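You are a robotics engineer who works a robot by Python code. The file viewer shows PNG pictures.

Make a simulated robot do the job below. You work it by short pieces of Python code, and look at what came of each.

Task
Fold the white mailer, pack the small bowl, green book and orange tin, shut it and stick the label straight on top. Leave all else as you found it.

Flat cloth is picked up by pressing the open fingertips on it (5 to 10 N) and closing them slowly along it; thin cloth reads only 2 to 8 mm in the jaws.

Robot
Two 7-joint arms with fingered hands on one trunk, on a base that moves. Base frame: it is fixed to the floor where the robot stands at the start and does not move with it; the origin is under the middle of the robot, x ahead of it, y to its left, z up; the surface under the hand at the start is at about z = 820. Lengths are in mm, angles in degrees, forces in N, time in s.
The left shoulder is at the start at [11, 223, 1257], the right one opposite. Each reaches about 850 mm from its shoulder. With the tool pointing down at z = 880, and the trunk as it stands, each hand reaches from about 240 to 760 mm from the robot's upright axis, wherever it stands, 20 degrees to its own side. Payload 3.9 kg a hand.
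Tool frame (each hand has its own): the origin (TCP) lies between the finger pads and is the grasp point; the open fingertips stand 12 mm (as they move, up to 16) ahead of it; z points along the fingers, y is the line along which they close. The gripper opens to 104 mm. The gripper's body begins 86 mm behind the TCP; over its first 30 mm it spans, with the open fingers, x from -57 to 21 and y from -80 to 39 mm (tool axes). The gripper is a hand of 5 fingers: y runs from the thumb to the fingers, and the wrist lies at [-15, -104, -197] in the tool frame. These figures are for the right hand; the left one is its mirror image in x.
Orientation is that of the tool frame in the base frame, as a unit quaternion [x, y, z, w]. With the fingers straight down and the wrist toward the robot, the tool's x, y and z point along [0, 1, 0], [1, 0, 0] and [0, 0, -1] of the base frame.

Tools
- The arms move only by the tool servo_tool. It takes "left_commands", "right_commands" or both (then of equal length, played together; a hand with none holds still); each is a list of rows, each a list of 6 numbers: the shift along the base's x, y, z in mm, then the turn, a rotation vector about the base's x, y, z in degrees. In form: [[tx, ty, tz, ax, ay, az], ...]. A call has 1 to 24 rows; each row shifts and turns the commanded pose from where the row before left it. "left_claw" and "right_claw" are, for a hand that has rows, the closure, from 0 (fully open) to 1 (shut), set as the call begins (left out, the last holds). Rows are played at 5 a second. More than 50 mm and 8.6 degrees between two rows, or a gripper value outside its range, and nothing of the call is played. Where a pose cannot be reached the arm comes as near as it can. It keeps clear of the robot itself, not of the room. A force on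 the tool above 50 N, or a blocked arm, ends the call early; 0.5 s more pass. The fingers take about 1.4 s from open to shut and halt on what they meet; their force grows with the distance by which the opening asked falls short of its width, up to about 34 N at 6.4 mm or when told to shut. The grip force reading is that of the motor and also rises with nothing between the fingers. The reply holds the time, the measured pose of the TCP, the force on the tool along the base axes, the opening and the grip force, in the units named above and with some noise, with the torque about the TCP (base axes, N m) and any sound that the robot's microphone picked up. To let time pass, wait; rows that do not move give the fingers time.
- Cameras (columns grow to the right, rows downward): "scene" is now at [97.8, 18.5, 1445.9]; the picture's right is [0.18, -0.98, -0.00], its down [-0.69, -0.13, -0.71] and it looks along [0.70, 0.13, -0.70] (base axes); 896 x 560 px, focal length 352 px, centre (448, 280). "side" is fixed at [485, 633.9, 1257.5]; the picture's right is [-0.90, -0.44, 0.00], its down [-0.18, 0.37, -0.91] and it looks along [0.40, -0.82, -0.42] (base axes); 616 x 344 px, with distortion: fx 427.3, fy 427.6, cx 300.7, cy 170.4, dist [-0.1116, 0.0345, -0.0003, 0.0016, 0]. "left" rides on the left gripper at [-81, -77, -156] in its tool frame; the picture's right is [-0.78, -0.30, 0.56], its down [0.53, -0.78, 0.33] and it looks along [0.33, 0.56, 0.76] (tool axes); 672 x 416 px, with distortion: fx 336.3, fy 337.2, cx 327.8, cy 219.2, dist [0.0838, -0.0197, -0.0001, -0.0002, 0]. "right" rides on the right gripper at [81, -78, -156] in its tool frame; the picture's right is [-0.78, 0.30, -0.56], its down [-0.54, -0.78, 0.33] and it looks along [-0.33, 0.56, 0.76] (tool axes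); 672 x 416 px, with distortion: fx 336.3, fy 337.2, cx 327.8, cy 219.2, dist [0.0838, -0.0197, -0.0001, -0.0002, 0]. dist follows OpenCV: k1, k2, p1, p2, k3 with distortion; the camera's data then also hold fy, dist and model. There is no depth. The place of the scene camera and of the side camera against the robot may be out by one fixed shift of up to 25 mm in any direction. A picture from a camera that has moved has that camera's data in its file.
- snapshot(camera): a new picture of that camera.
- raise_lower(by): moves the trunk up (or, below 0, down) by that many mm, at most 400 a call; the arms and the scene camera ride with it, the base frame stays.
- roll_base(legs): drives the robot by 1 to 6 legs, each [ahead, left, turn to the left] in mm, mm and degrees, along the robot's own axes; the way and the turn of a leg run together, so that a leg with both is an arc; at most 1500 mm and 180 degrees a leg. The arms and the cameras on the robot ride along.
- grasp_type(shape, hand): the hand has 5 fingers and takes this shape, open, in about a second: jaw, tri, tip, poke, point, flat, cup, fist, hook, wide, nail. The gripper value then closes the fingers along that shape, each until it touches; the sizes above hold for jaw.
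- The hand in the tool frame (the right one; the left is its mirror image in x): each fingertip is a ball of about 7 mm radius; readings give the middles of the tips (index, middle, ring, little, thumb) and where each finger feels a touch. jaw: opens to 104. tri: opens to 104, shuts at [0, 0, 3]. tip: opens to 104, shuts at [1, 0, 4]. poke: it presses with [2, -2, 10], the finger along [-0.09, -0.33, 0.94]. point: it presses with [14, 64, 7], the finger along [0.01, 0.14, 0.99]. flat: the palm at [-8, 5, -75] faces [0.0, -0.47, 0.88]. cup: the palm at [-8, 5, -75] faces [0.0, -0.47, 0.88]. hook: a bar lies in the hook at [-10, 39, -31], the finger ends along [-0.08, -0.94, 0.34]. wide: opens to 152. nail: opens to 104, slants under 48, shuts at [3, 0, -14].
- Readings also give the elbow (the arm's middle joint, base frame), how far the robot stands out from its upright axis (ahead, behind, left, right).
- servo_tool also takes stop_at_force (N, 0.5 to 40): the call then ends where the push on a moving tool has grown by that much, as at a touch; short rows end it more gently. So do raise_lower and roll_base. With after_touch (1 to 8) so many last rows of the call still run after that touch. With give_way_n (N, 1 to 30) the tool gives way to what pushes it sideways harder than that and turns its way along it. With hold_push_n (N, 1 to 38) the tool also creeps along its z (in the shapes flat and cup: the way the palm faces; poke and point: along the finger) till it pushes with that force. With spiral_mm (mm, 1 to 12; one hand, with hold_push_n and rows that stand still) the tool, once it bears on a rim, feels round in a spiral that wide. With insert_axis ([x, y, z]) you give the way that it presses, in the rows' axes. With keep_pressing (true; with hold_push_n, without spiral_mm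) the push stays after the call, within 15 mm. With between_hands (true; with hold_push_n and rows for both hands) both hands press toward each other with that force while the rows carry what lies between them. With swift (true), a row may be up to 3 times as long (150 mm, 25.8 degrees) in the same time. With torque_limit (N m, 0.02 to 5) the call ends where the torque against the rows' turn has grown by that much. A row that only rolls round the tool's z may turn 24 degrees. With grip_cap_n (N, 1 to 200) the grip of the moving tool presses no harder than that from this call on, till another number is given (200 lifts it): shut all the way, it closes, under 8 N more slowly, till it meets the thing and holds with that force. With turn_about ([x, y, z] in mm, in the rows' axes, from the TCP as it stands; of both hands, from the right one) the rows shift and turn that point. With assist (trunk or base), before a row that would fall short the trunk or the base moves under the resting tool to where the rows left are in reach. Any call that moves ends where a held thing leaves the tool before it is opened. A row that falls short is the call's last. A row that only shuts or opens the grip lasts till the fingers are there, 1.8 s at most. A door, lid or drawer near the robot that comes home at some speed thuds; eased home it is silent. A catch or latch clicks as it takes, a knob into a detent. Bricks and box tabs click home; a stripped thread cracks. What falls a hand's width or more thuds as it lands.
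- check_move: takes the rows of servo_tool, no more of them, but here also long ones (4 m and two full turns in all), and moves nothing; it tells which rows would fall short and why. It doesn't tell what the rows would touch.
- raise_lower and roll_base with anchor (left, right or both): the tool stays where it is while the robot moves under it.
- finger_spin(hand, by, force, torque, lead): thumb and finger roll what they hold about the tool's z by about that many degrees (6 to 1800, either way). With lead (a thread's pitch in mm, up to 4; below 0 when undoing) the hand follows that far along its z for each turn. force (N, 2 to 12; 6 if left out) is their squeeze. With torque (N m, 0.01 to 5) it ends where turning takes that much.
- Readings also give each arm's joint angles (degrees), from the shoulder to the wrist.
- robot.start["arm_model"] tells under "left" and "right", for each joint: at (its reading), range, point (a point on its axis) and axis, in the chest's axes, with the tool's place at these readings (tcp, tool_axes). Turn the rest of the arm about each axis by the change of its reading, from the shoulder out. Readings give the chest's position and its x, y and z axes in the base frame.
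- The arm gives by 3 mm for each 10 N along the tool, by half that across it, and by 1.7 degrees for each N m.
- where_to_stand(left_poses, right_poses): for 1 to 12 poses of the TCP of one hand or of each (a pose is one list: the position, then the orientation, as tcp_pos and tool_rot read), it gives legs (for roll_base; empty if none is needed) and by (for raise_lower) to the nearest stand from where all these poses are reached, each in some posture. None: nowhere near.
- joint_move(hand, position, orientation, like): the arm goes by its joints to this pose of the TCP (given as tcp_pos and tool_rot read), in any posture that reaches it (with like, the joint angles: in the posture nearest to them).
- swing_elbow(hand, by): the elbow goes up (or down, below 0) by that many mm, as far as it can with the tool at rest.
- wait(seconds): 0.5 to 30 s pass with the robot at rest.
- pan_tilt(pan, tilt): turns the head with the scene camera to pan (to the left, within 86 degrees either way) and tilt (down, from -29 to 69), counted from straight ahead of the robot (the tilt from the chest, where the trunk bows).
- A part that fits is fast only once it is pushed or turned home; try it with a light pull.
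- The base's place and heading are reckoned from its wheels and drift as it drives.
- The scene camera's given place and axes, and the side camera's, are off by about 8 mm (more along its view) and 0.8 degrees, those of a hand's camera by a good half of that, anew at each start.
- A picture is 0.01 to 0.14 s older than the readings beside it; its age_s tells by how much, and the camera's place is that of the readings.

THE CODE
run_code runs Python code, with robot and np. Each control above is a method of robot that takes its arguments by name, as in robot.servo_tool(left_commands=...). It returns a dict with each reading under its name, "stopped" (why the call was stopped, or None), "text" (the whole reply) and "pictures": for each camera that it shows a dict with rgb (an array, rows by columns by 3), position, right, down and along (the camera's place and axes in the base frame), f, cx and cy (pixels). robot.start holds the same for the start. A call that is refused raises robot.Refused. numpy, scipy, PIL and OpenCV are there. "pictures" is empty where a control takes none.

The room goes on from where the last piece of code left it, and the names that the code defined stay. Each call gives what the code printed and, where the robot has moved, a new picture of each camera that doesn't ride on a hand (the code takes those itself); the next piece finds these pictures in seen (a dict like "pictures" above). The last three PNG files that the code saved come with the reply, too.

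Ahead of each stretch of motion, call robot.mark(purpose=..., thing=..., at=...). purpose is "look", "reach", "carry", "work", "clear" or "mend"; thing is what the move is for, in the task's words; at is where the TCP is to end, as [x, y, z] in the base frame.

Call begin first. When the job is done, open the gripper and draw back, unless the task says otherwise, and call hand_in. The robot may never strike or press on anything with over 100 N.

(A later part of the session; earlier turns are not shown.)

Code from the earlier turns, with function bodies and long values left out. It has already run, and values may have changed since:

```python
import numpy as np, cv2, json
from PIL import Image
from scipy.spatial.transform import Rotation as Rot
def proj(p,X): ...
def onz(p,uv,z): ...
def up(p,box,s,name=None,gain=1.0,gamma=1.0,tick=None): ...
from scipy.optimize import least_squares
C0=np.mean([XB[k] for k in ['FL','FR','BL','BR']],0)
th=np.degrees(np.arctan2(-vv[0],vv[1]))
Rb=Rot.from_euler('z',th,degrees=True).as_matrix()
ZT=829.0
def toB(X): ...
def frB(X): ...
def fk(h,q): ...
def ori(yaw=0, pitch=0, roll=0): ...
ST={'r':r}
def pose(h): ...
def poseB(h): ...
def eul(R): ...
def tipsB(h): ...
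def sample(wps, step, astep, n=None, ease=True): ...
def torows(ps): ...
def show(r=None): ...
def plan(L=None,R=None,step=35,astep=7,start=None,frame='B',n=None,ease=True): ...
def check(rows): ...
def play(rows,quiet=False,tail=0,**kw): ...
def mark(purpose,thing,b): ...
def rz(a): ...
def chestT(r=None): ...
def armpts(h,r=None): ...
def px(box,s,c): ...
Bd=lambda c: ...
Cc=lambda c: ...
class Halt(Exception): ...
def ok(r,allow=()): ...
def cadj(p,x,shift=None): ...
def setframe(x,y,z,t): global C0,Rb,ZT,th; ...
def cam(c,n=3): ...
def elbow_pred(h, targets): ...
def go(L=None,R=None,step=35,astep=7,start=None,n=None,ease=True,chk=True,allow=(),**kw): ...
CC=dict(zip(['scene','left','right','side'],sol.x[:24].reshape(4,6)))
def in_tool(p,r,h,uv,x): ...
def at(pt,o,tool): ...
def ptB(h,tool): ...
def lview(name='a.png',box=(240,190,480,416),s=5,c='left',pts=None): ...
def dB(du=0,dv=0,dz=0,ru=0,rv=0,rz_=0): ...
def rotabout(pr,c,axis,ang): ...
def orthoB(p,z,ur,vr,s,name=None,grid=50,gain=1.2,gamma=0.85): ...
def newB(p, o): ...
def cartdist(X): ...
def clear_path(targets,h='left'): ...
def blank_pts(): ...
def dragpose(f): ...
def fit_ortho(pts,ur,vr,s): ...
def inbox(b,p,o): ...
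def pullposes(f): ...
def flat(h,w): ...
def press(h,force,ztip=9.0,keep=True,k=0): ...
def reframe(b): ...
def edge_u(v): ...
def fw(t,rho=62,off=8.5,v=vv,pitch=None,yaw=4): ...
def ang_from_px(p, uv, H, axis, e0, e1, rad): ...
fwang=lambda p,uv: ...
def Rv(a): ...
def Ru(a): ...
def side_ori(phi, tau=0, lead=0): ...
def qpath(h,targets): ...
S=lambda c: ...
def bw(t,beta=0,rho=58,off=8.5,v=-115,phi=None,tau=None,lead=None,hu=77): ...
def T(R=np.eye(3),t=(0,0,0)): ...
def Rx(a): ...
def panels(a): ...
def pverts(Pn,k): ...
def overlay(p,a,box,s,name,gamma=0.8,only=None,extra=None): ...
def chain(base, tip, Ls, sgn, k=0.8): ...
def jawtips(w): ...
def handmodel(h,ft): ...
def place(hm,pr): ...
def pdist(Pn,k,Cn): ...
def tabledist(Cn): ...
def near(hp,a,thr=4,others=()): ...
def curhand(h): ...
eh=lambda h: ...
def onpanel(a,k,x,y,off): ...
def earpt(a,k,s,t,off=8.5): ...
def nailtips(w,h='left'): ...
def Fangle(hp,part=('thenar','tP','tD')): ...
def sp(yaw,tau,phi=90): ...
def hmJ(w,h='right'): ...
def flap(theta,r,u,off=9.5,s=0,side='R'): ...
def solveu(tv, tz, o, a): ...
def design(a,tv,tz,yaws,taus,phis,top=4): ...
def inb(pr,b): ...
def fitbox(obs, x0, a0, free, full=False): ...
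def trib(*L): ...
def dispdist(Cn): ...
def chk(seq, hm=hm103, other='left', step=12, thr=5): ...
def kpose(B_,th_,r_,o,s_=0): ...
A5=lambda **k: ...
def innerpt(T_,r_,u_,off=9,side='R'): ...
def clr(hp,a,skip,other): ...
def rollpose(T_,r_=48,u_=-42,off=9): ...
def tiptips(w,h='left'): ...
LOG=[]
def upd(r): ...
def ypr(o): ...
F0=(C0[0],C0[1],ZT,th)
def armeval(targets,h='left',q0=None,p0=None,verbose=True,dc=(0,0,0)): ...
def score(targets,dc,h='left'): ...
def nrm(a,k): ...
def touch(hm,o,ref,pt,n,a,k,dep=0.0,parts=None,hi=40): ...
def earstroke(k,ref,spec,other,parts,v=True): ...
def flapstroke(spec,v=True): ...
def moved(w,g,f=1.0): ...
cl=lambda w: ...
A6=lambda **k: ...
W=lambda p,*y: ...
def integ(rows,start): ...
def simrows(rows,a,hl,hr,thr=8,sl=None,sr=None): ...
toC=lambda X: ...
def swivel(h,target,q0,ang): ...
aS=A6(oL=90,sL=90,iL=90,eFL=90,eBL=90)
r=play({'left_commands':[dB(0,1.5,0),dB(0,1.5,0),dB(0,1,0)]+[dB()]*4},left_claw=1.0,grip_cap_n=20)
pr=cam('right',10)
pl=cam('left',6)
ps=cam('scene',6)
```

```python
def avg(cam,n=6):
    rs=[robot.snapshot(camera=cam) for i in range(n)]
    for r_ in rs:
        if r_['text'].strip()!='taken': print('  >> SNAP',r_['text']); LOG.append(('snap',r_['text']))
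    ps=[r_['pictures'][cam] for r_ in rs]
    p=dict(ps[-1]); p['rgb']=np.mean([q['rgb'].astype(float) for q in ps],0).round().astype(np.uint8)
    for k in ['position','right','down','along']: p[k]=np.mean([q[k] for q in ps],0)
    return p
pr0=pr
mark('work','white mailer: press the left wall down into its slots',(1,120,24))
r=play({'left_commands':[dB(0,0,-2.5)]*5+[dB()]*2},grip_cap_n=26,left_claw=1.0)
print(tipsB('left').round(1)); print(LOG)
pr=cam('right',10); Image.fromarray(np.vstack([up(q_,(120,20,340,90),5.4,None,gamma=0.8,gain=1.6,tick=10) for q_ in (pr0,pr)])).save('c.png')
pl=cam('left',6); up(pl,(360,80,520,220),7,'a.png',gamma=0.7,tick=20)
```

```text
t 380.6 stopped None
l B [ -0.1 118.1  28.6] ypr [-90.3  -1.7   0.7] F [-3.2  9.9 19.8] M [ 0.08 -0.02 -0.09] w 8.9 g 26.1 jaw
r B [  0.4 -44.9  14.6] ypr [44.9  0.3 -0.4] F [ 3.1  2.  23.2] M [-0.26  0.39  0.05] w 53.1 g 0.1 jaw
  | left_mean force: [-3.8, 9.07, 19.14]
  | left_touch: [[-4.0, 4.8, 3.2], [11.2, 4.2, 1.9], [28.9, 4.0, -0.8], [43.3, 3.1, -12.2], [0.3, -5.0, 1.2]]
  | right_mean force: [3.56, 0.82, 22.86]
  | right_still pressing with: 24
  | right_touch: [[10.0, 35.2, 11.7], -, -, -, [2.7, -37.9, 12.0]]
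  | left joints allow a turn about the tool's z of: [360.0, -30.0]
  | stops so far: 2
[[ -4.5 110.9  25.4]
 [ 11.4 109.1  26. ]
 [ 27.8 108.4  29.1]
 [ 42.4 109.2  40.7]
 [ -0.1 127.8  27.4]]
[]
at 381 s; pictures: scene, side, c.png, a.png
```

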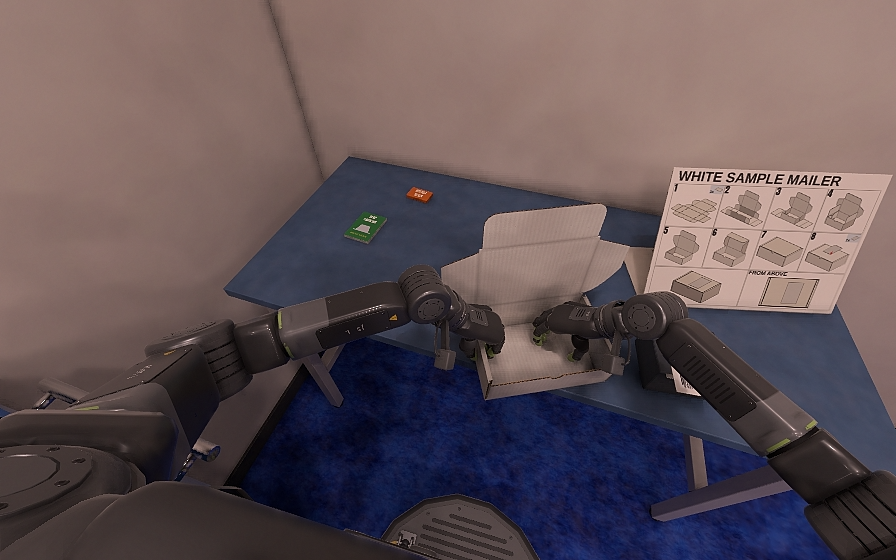

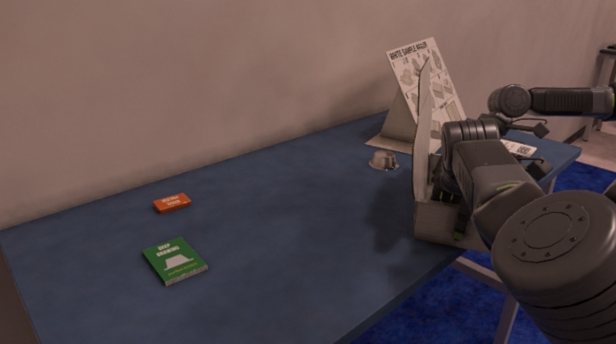

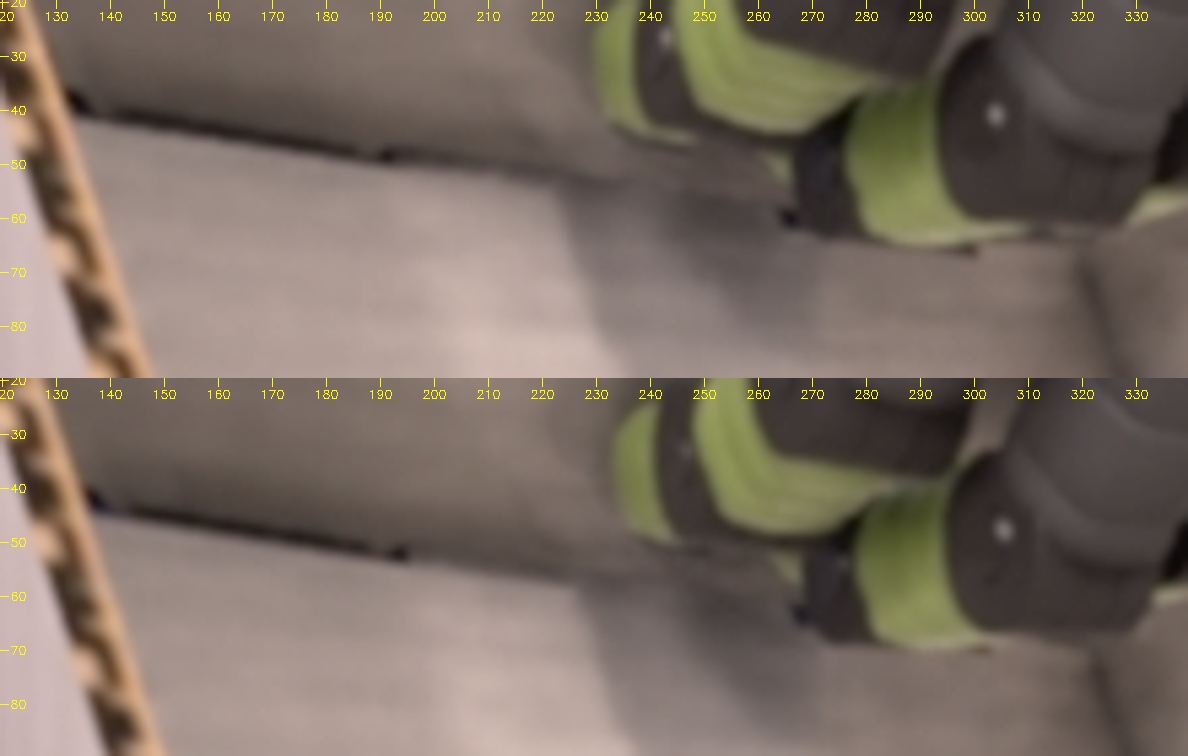

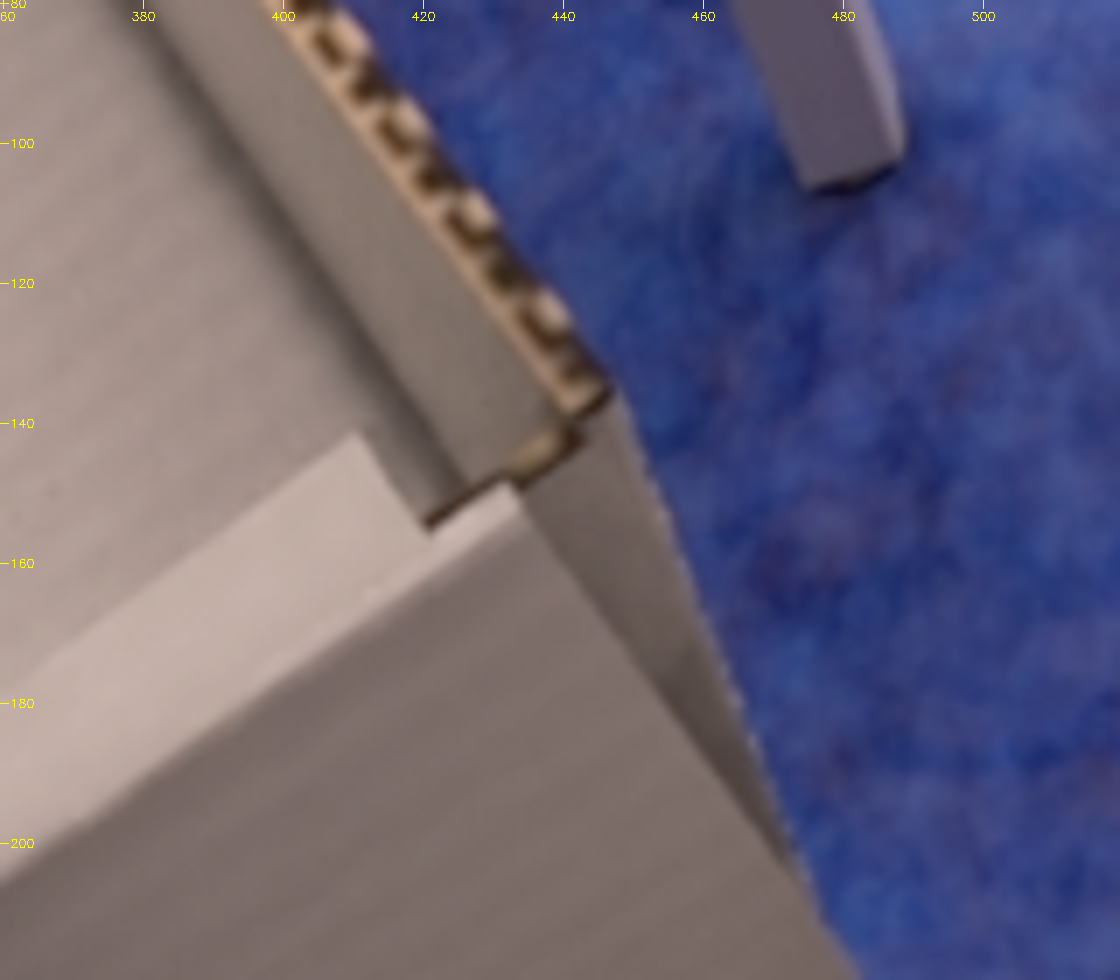

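```python
F2=(C0[0],C0[1],ZT,th)
ps=cam('scene',8); pd=cam('side',8)
up(ps,(335,175,445,255),10,'a.png',gamma=0.8,tick=10)
up(pd,(130,180,220,295),9,'b.png',gamma=0.8,tick=10)
print(CC)
```

```text
{'scene': array([-13.00940802,   9.44879896, -23.11723715,   0.39470542,   0.5302093 ,   0.25001542]), 'left': array([-0.24407354,  1.01115081,  8.38416218, -0.61581827, -0.23819938,  0.10056234]), 'right': array([ 0.75925462, -4.28475954, -1.9103267 , -0.07113487, -0.00449261, -0.18809562]), 'side': array([ -5.74805774,   6.38001526, -10.86572771,   0.06248621,  -0.04328155,  -0.27937717])}
at 381 s; pictures: a.png, b.png
```

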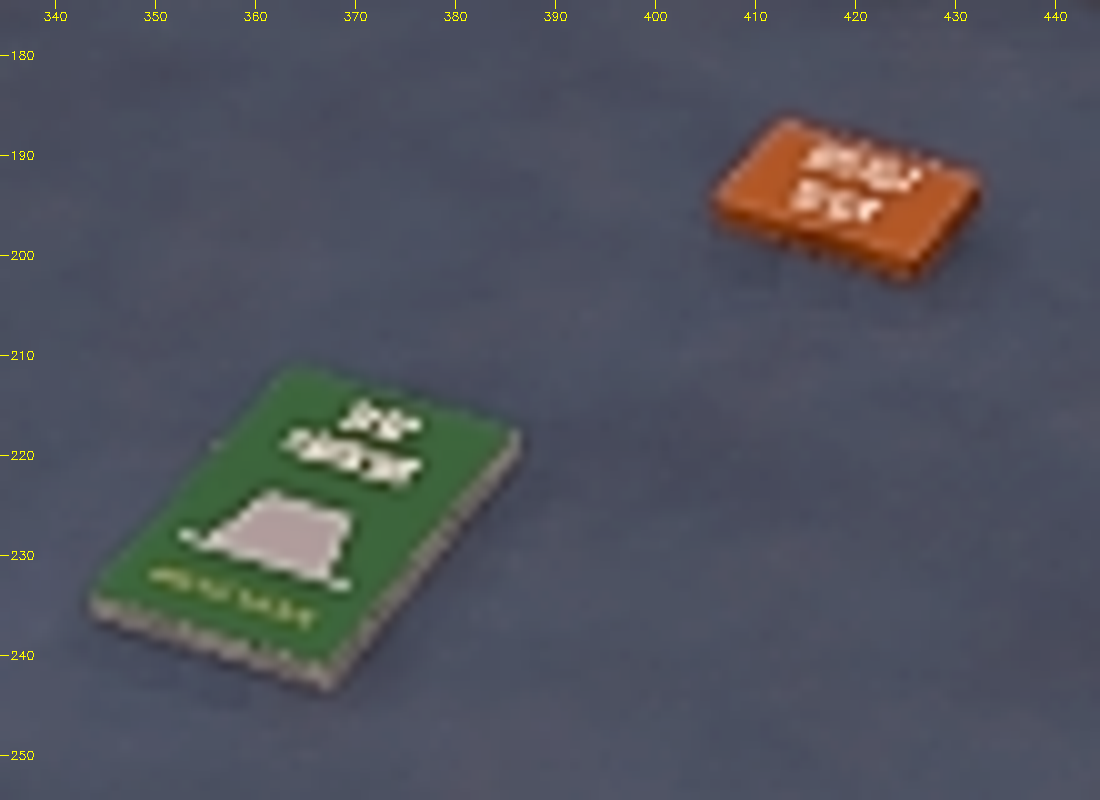

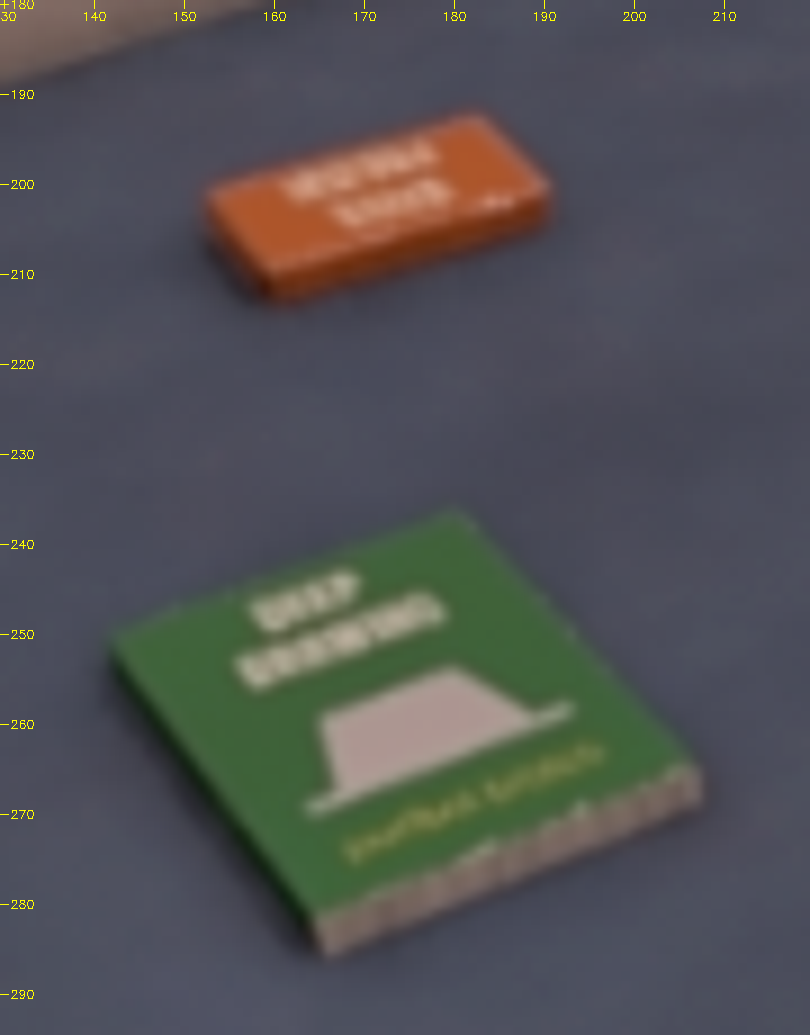

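```python
FT=(F0[0],F0[1],ZT,-20.47)   # table-aligned frame
setframe(*FT)
def fitblock(obs,x0):
    # obs: (pic, origin, scale, [(su,sv,top,X,Y)])
    def f(z):
        res=[]
        for p,b,s,L in obs:
            X=np.array([rz(z[2])@np.array([c[0]*z[3]/2,c[1]*z[4]/2,c[2]*z[5]])+[z[0],z[1],0] for c in L]); uv=np.array([(c[3]/s+b[0]-.5,c[4]/s+b[1]-.5) for c in L])
            res.append((proj(p,frB(X))-uv).ravel())
        return np.concatenate(res)
    so=least_squares(f,x0); print(so.x.round(1),'rms',np.sqrt((so.fun**2).mean()).round(2)); return so.x
obB=[(ps,(335,175),10,[(1,1,1,288,365),(1,-1,1,515,428),(-1,-1,1,328,672),(-1,1,1,92,594),(-1,-1,0,330,694),(-1,1,0,95,620)]),(pd,(130,180),9,[(1,1,1,108,638),(1,-1,1,457,508),(-1,-1,1,697,764),(-1,1,1,312,914),(-1,1,0,325,958),(-1,-1,0,705,803)])]
obT=[(ps,(335,175),10,[(1,1,1,787,117),(1,-1,1,982,177),(-1,-1,1,915,262),(-1,1,1,710,203),(-1,-1,0,912,287)]),(pd,(130,180),9,[(1,1,1,203,192),(1,-1,1,480,110),(-1,-1,1,553,187),(-1,1,1,268,275),(-1,1,0,276,310),(-1,-1,0,553,222)])]
BK=fitblock(obB,[225,318,0,105,72,12]); TN=fitblock(obT,[410,230,0,45,70,13])
for o in obB: fitblock([o],BK)
for o in obT: fitblock([o],TN)
rb=toB(np.r_[ST['r']['robot x, y, heading'][:2],0]); print('robot',rb.round(),ST['r']['robot x, y, heading'][2]-th,'edge',edge_u(0))
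def pq(w): return [float(x) for x in np.r_[frB(w[0]),Rot.from_matrix(Rb@w[1]).as_quat()]]
for nm,Lp in [('tin yaw0',[W((TN[0],TN[1],12),TN[2],0,0)]),('tin -90',[W((TN[0],TN[1],12),TN[2]-90,0,0)]),('book',[W((BK[0],BK[1],12),BK[2]-90,0,0)])]:
    print(nm,robot.where_to_stand(left_poses=[pq(w) for w in Lp])['text'])
setframe(*F2)
```

```text
[226.  322.2  -4.5 100.5  72.8  14.5] rms 1.14
[404.9 231.5  -6.6  42.   67.   16.4] rms 1.14
[227.3 326.6  -3.6 105.7  73.4   9. ] rms 0.24
[234.  318.5  -4.8 104.   73.6   9.3] rms 0.24
[413.2 238.7  -6.9  47.6  68.6   9.1] rms 0.14
[416.6 225.3  -6.9  45.9  68.7   9.5] rms 0.23
robot [-465. -155. -820.] 3.469999999999999 edge -78.97024504364236
tin yaw0 legs: [[300.0, 75.0, 0.0], [0.0, 0.0, -15.0]]
by: 0.0
tin -90 legs: [[375.0, 225.0, 0.0], [0.0, 0.0, -30.0]]
by: 0.0
book legs: [[375.0, 225.0, 0.0]]
by: 0.0
at 381 s; pictures: scene, side
```

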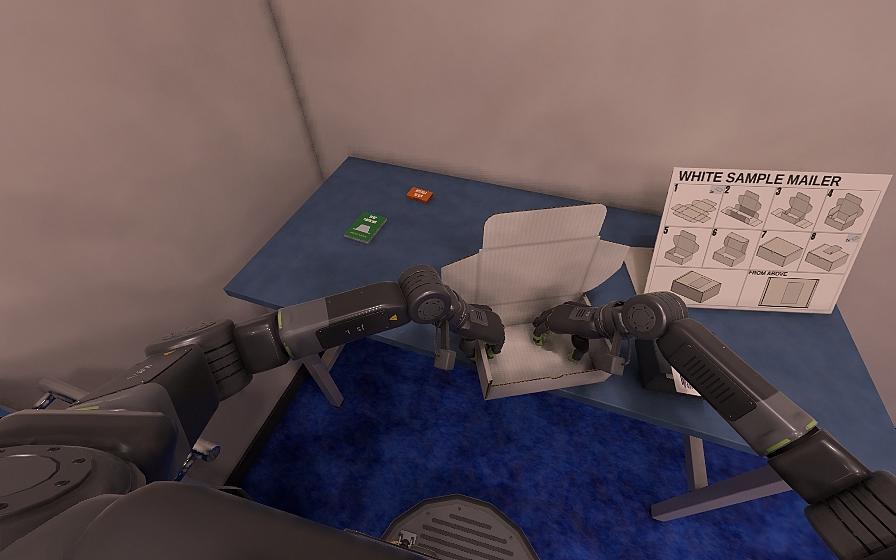

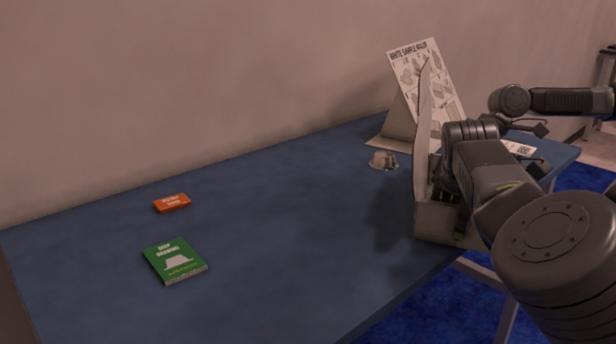

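```python
setframe(*FT)
BK=np.array([230,322.5,-4.2,105,73.5,9.2]); TN=np.array([414,233,-6.9,47,68.6,9.3])
up(ps,(600,150,896,420),3.5,'a.png',gamma=0.8,tick=20)
up(pd,(350,25,560,190),5,'b.png',gamma=0.8,tick=20)
print('card bottom',toB(onz(ps,[(641,304),(833,312),(620,247)],ZT)).round())
print('card top-left',trib((ps,(675,166)),(pd,(386,41))),'top-right',trib((ps,(895,172)),(pd,(431,37))))
print('bowl',toB(onz(pd,[(384,165)],ZT+2)).round())
setframe(*F2)
```

```text
card bottom [[ 190. -395.    0.]
 [ 304. -812.    0.]
 [ 373. -348.   -0.]]
card top-left [ 313.1 -347.8  285.6] top-right [ 441.8 -769.3  264.1]
bowl [[ 237. -268.    2.]]
at 381 s; pictures: a.png, b.png
```

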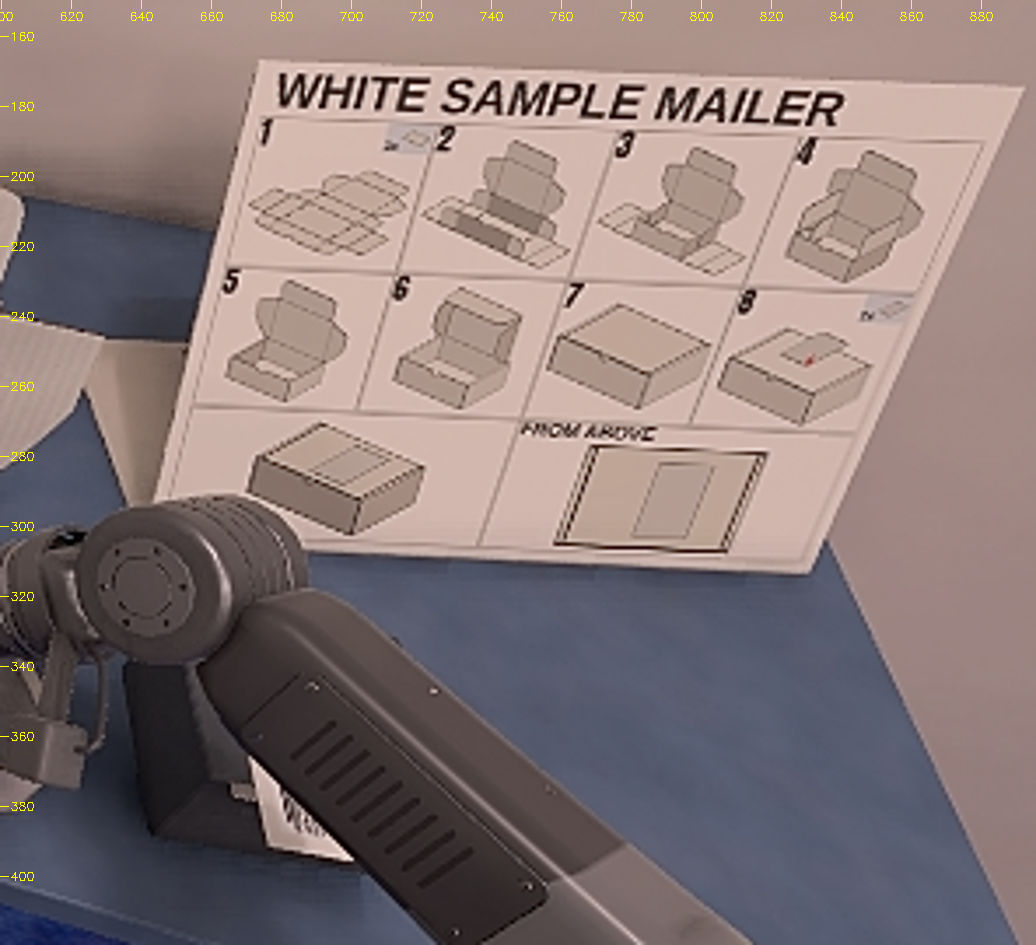

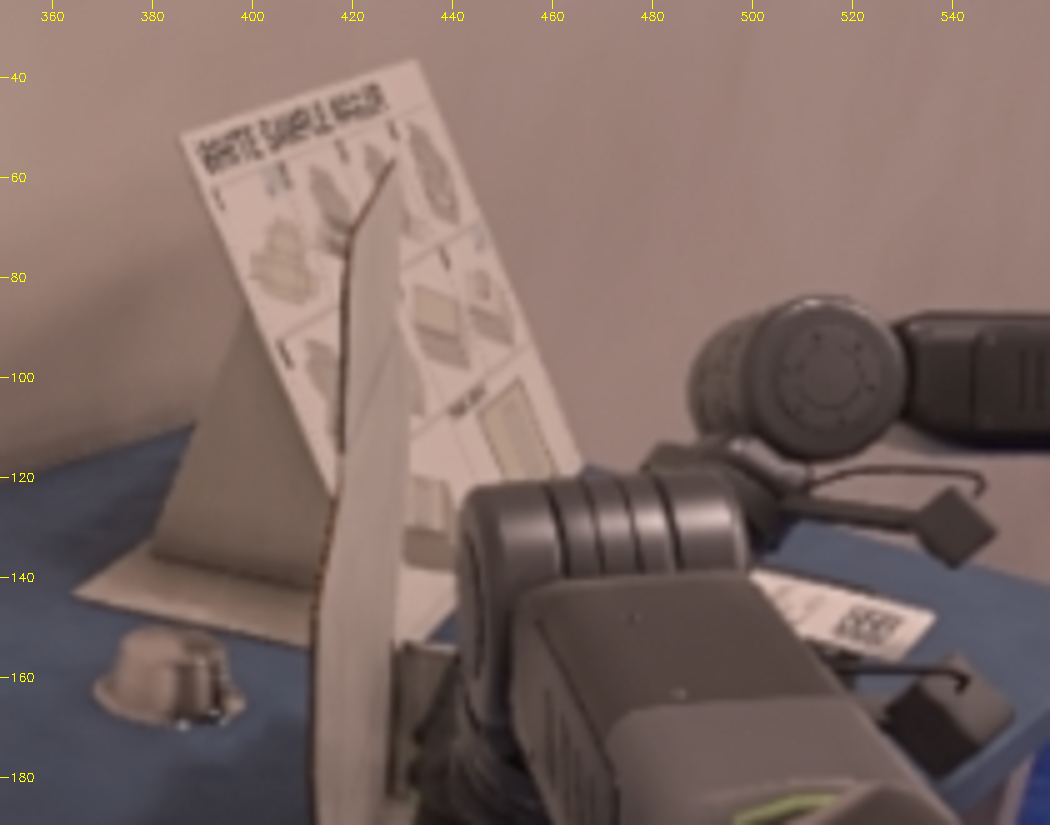

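```python
ps=cam('scene',16)
src=np.float32([[260,60],[1025,87],[808,573],[148,548]])/3.5+np.float32([600,150])-0.5
dst=np.float32([[0,0],[1320,0],[1320,930],[0,930]])
H=cv2.getPerspectiveTransform(src,dst); im=cv2.warpPerspective(ps['rgb'],H,(1320,930),flags=cv2.INTER_CUBIC)
Image.fromarray(im).save('a.png')
```

```text
at 381 s; pictures: a.png
```

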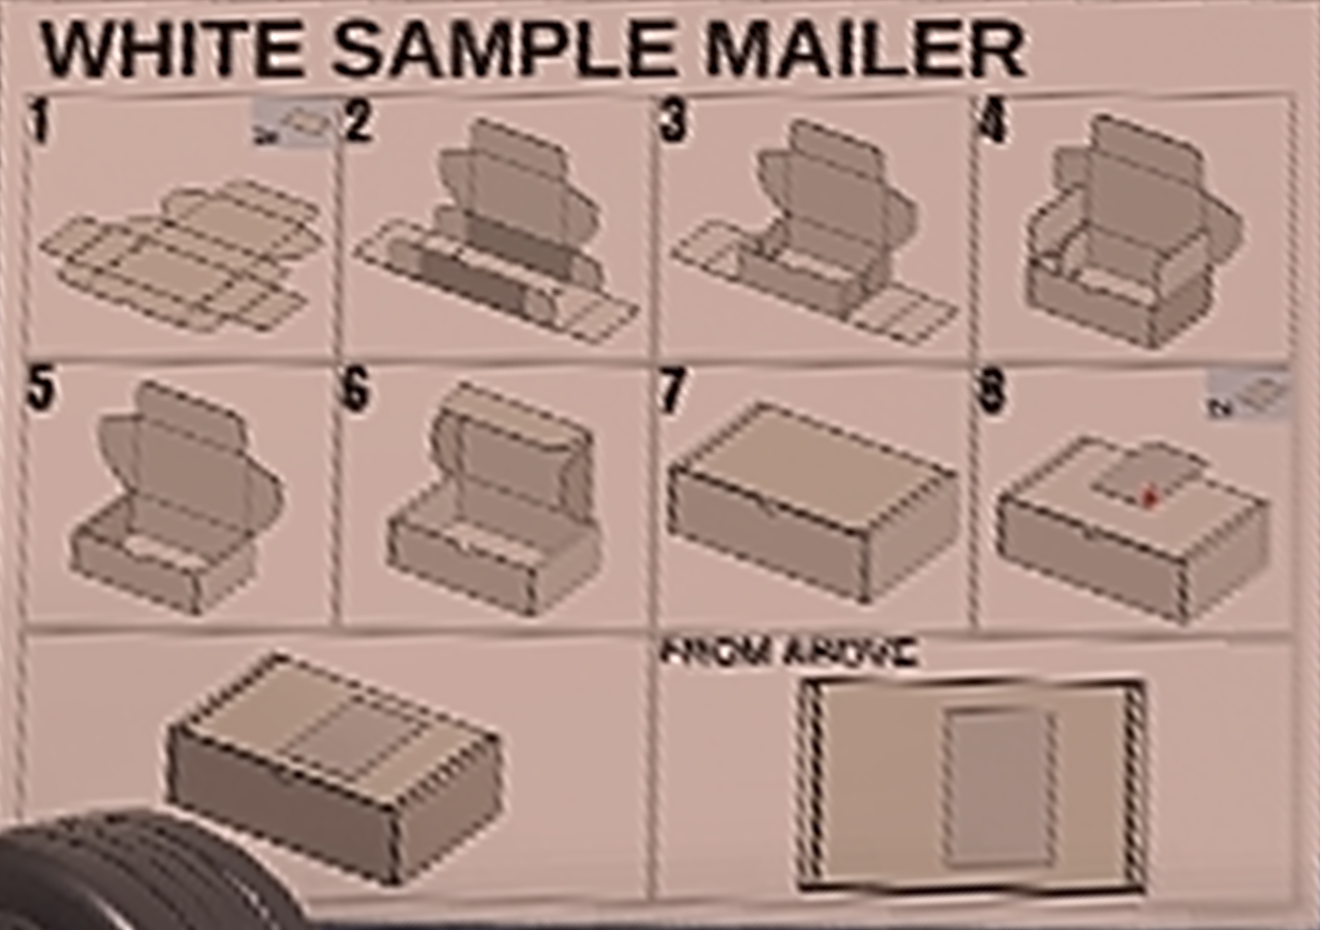

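```python
def toF(Fr,w):
    # pose given in frame Fr -> current frame
    R=rz(Fr[3]); return (toB(np.r_[Fr[0],Fr[1],ZT]+R@np.array(w[0],float)),Rb.T@R@w[1])
g=toF(FT,(np.array([30,-30,0.]),np.eye(3))); GOAL=(g[0][0],g[0][1],FT[3]-th); print(np.round(GOAL,1))
mark('clear','white mailer: let go of the floor',toF(FT,W((-30,-290,170),10,0,0))[0])
ok(play({'left_commands':[dB(0,1,5),dB(0,0.5,5),dB()]},grip_cap_n=9,left_claw=1.0))
LG=poseB('left'); LG=(LG[0]+[0,0,0.3],LG[1])
Rw=toF(FT,W((-30,-290,170),10,0,0)); pR=poseB('right')
r0={'left_commands':[dB()]*4,'right_commands':[dB(0,0,16),dB(0,-1,28),dB(0,-2,30),dB(0,-2,28)]}
r1=plan(L=[moved(LG,GOAL,f) for f in (.25,.5,.75,1)],R=[(pR[0]+[-25,-25,125],ori(35,0,0)),Rw],start={'right':(pR[0]+[0,-5,88],pR[1])},step=18,astep=3.5)
rows={k:r0[k]+r1[k] for k in r0}; print(len(rows['left_commands'])); check(rows)
armeval([moved(LG,GOAL,f) for f in (.5,1)]);
```

```text
[110.3 111.5 -26.9]
t 381.7 stopped None
l B [  1.9 118.7  30.7] ypr [-90.2  -2.1   0.2] F [0.1 2.5 1.7] M [0. 0. 0.] w 8.5 g 9.9 jaw
r B [ -0.3 -44.6  14.1] ypr [45.3  0.4 -0.4] F [ 0.8  0.8 25. ] M [0.05 0.11 0.2 ] w 49.5 g 0.1 jaw
  | left_touch: [[-6.0, 4.5, 4.3], [10.5, 4.0, 2.7], -, [42.2, 4.3, -11.6], [-0.1, -5.4, 2.4]]
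  | right_still pressing with: 24
  | right_touch: [[9.3, 30.8, 12.3], [-6.9, 30.8, 11.8], -, -, [3.6, -37.8, 12.2]]
  | left joints allow a turn about the tool's z of: [360.0, -30.0]
  | stops so far: 2
23
CHECK: every row is in reach
left fingertips at the last pose, as now bent (base frame): [[655.0, 69.0, 846.0], [670.0, 63.0, 846.0], [686.0, 56.0, 850.0], [699.0, 52.0, 863.0], [667.0, 86.0, 848.0]]
right fingertips at the last pose, as now bent (base frame): [[499.0, -259.0, 985.0], [499.0, -277.0, 985.0], [497.0, -292.0, 989.0], [496.0, -308.0, 1001.0], [436.0, -253.0, 987.0]]
[ 85. 171.  31.] [-104.   -2.    0.] q [  42.   35.  -55.   82. -101.   63.  128.] err 0.0 cart 63 elbow [ 420.  345. 1079.] J6 [ 616.  116. 1052.]
[166. 216.  31.] [-117.   -2.    0.] q [ 53.  31. -58.  54. -86.  74.  95.] err 0.0 cart 92 elbow [ 457.  312. 1114.] J6 [ 713.  161. 1052.]
at 382 s; pictures: scene, side
```

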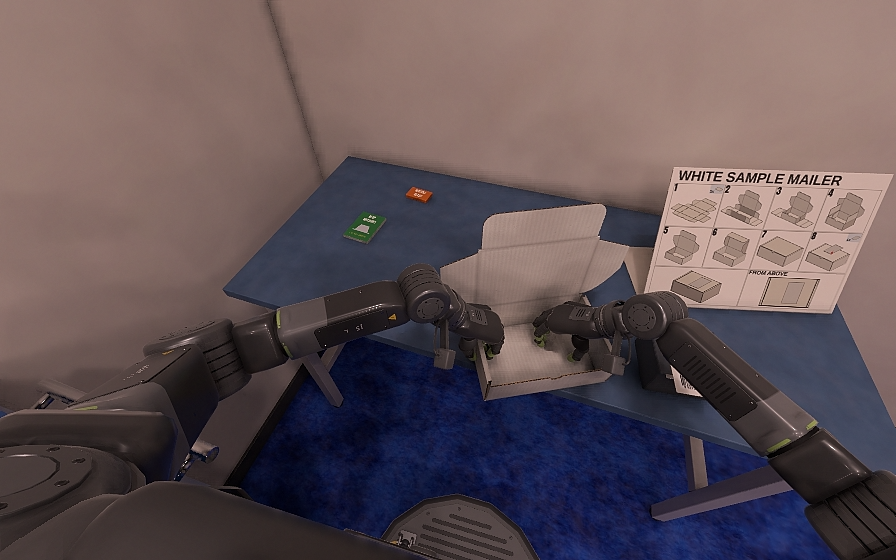

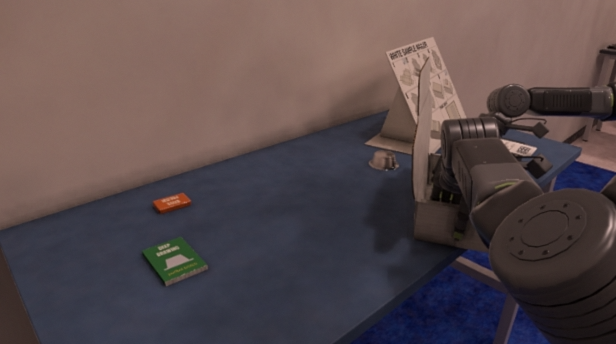

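```python
mark('carry','white mailer: slide it square onto the table',moved(LG,GOAL)[0])
ok(play(rows))
reframe(GOAL); show(ST['r'])
aB=A6(oL=89.5,sL=90,iL=90,eFL=90,eBL=90)
ps=cam('scene'); overlay(ps,aB,(380,160,620,380),5,'b.png',only=['front','back','lid','dR','dL','tuck','stripL','stripR','base'])
pl=cam('left'); Image.fromarray(up(pl,(0,0,672,416),1.8,gamma=0.7)).save('a.png')
```

```text
t 387.7 stopped None
l B [164.  216.3  29.4] ypr [-117.    -1.9    0.2] F [ 0.5 -1.1  2.5] M [-0.02  0.04  0.02] w 9.4 g 9.5 jaw
r B [-66.3 -95.6 170.3] ypr [-17.   -0.3   0.4] F [0.8 0.4 0.9] M [-0.01  0.   -0.01] w 49.5 g 0.0 jaw
  | left_touch: [[-5.7, 5.7, 4.2], [11.3, 4.8, 3.1], -, -, [-0.3, -3.8, 1.8]]
  | left joints allow a turn about the tool's z of: [40.0, -50.0]
  | right joints allow a turn about the tool's z of: [100.0, -230.0]
  | stops so far: 2
t 387.7 stopped None
l B [  0.5 117.7  29.4] ypr [-90.1  -1.9   0.2] F [ 0.9 -0.7  2.5] M [-0.03  0.03  0.02] w 9.4 g 9.5 jaw
r B [ -63.8 -264.6  170.3] ypr [ 9.9 -0.3  0.4] F [0.5 0.7 0.9] M [-0.01 -0.   -0.01] w 49.5 g 0.0 jaw
  | left_touch: [[-5.7, 5.7, 4.2], [11.3, 4.8, 3.1], -, -, [-0.3, -3.8, 1.8]]
  | left joints allow a turn about the tool's z of: [40.0, -50.0]
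  | right joints allow a turn about the tool's z of: [100.0, -230.0]
  | stops so far: 2
at 388 s; pictures: scene, side, b.png, a.png
```

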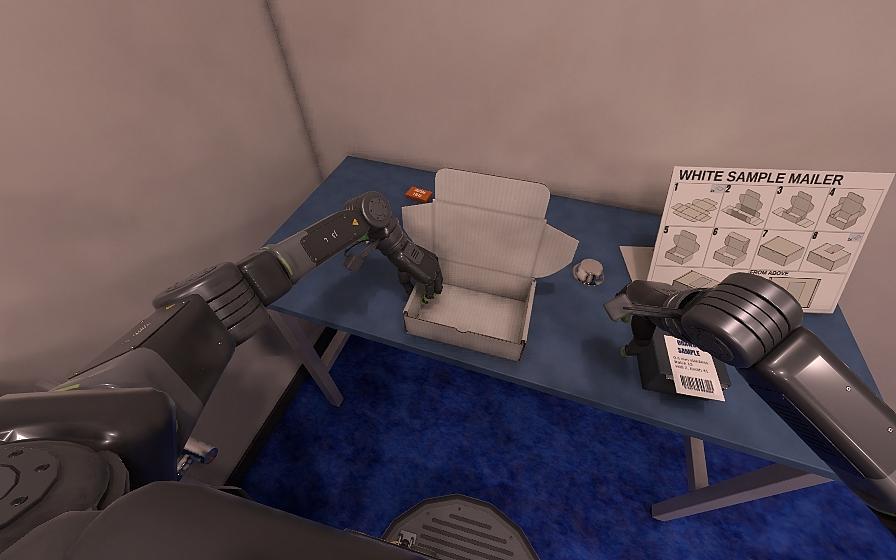

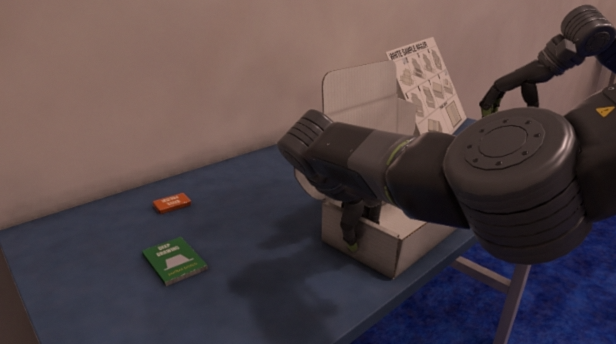

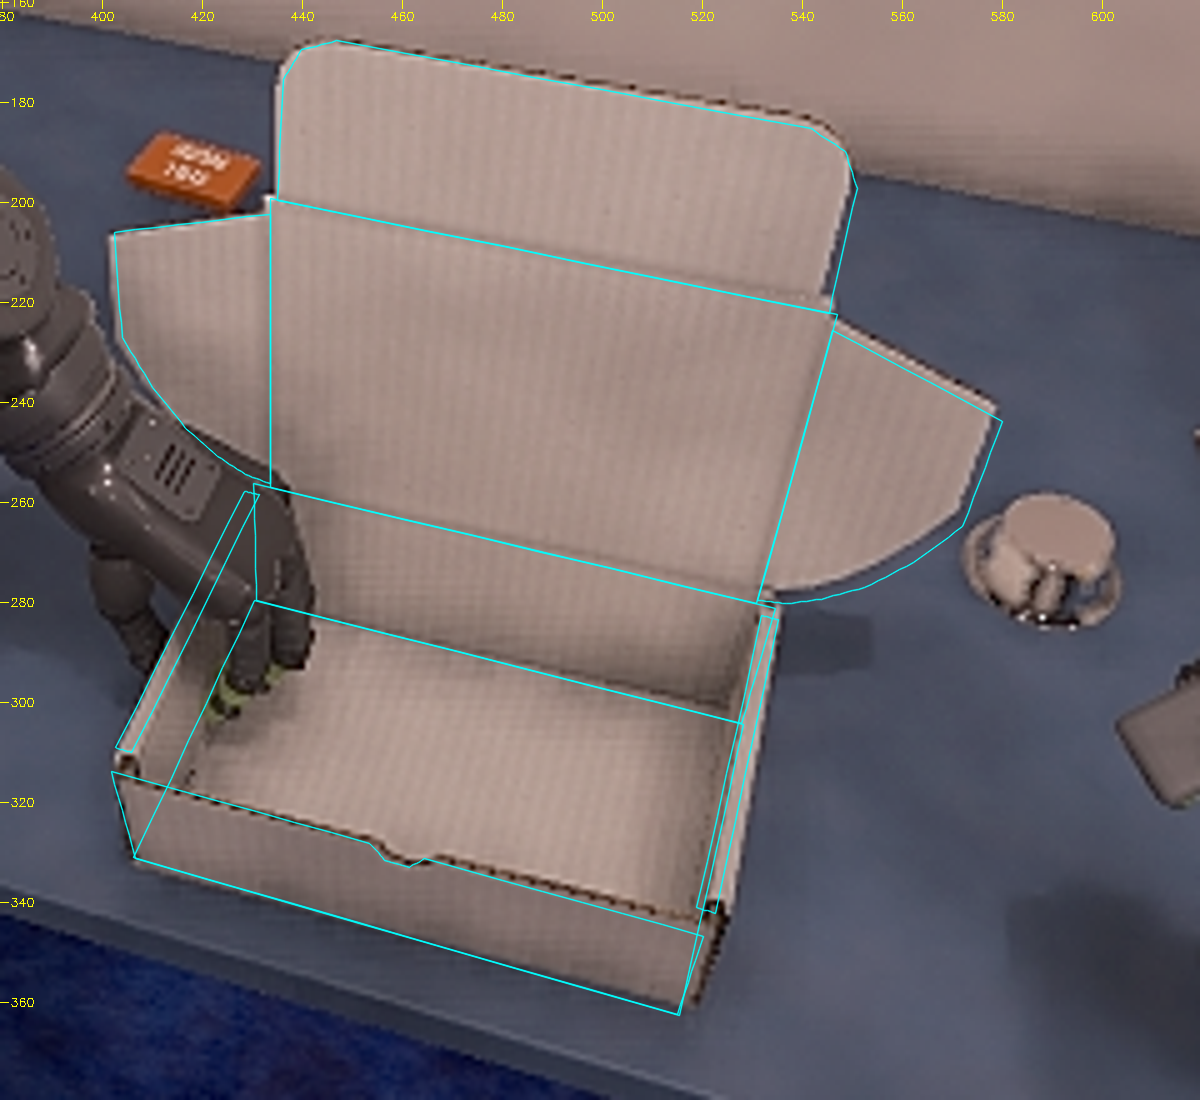

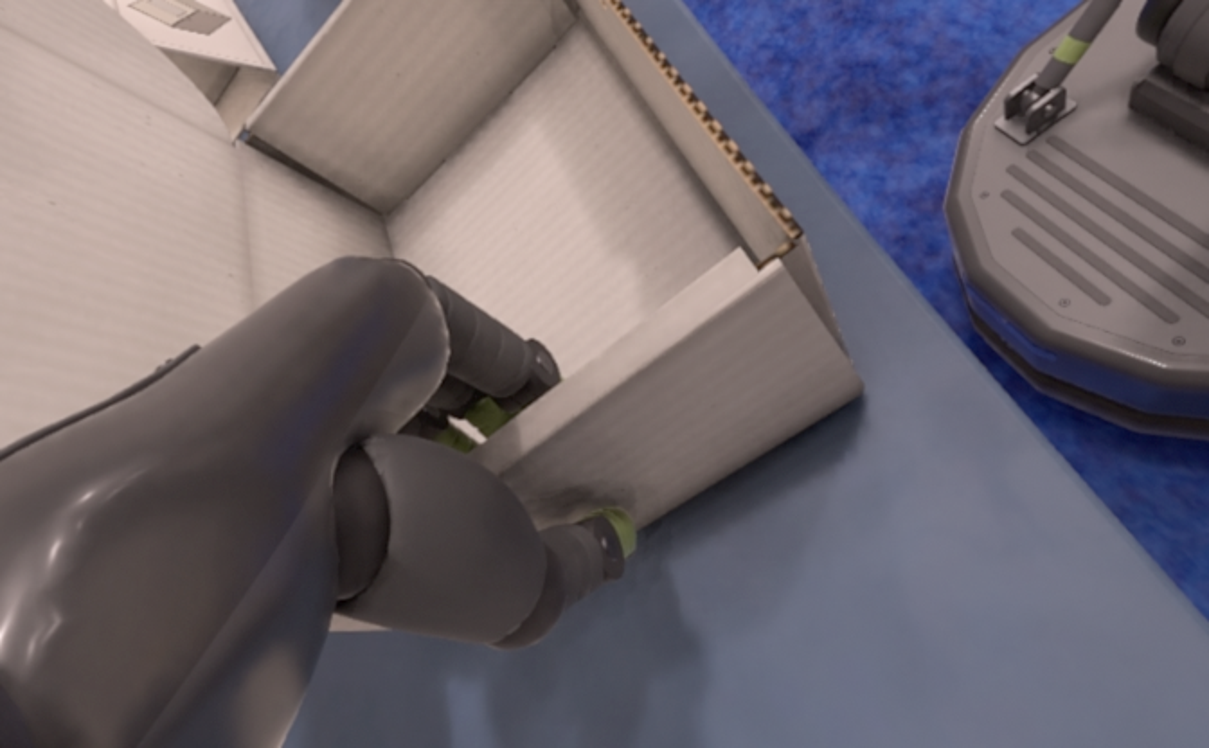

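```python
Lwait=toF(FT,W((22,165,128),-88,0,0))
mark('clear','white mailer: let go of the left wall',Lwait[0])
pL=poseB('left')
r0={'left_commands':[dB(0,-0.5,1),dB(),dB(0,0,8),dB(0,0,28),dB(0,0,30)]}
r1=plan(L=[(pL[0]+[-2,14,85],pL[1]),Lwait],start={'left':(pL[0]+[0,-0.5,67],pL[1])},step=28,ease=False)
rows={'left_commands':r0['left_commands']+r1['left_commands']}
ok(play(rows,left_claw=cl(45)))
ps=cam('scene',6); up(ps,(390,240,550,370),7,'b.png',gamma=0.8,tick=20)
pl=cam('left'); Image.fromarray(up(pl,(0,0,672,416),1.8,gamma=0.7)).save('a.png')
pr=cam('right'); Image.fromarray(up(pr,(0,0,672,416),1.8,gamma=0.7)).save('c.png')
```

```text
t 390.3 stopped None
l B [ -9.1 195.6 128.9] ypr [-87.9  -0.    0.1] F [-0.6 -0.4 -0.5] M [ 0.   -0.01  0.04] w 44.1 g 0.1 jaw
r B [ -63.6 -264.2  170.2] ypr [10.  -0.4  0.3] F [-0.4 -0.3  0.6] M [ 0.02  0.01 -0.03] w 49.5 g 0.2 jaw
  | left joints allow a turn about the tool's z of: [290.0, -50.0]
  | stops so far: 2
at 390 s; pictures: scene, side, b.png, a.png, c.png
```

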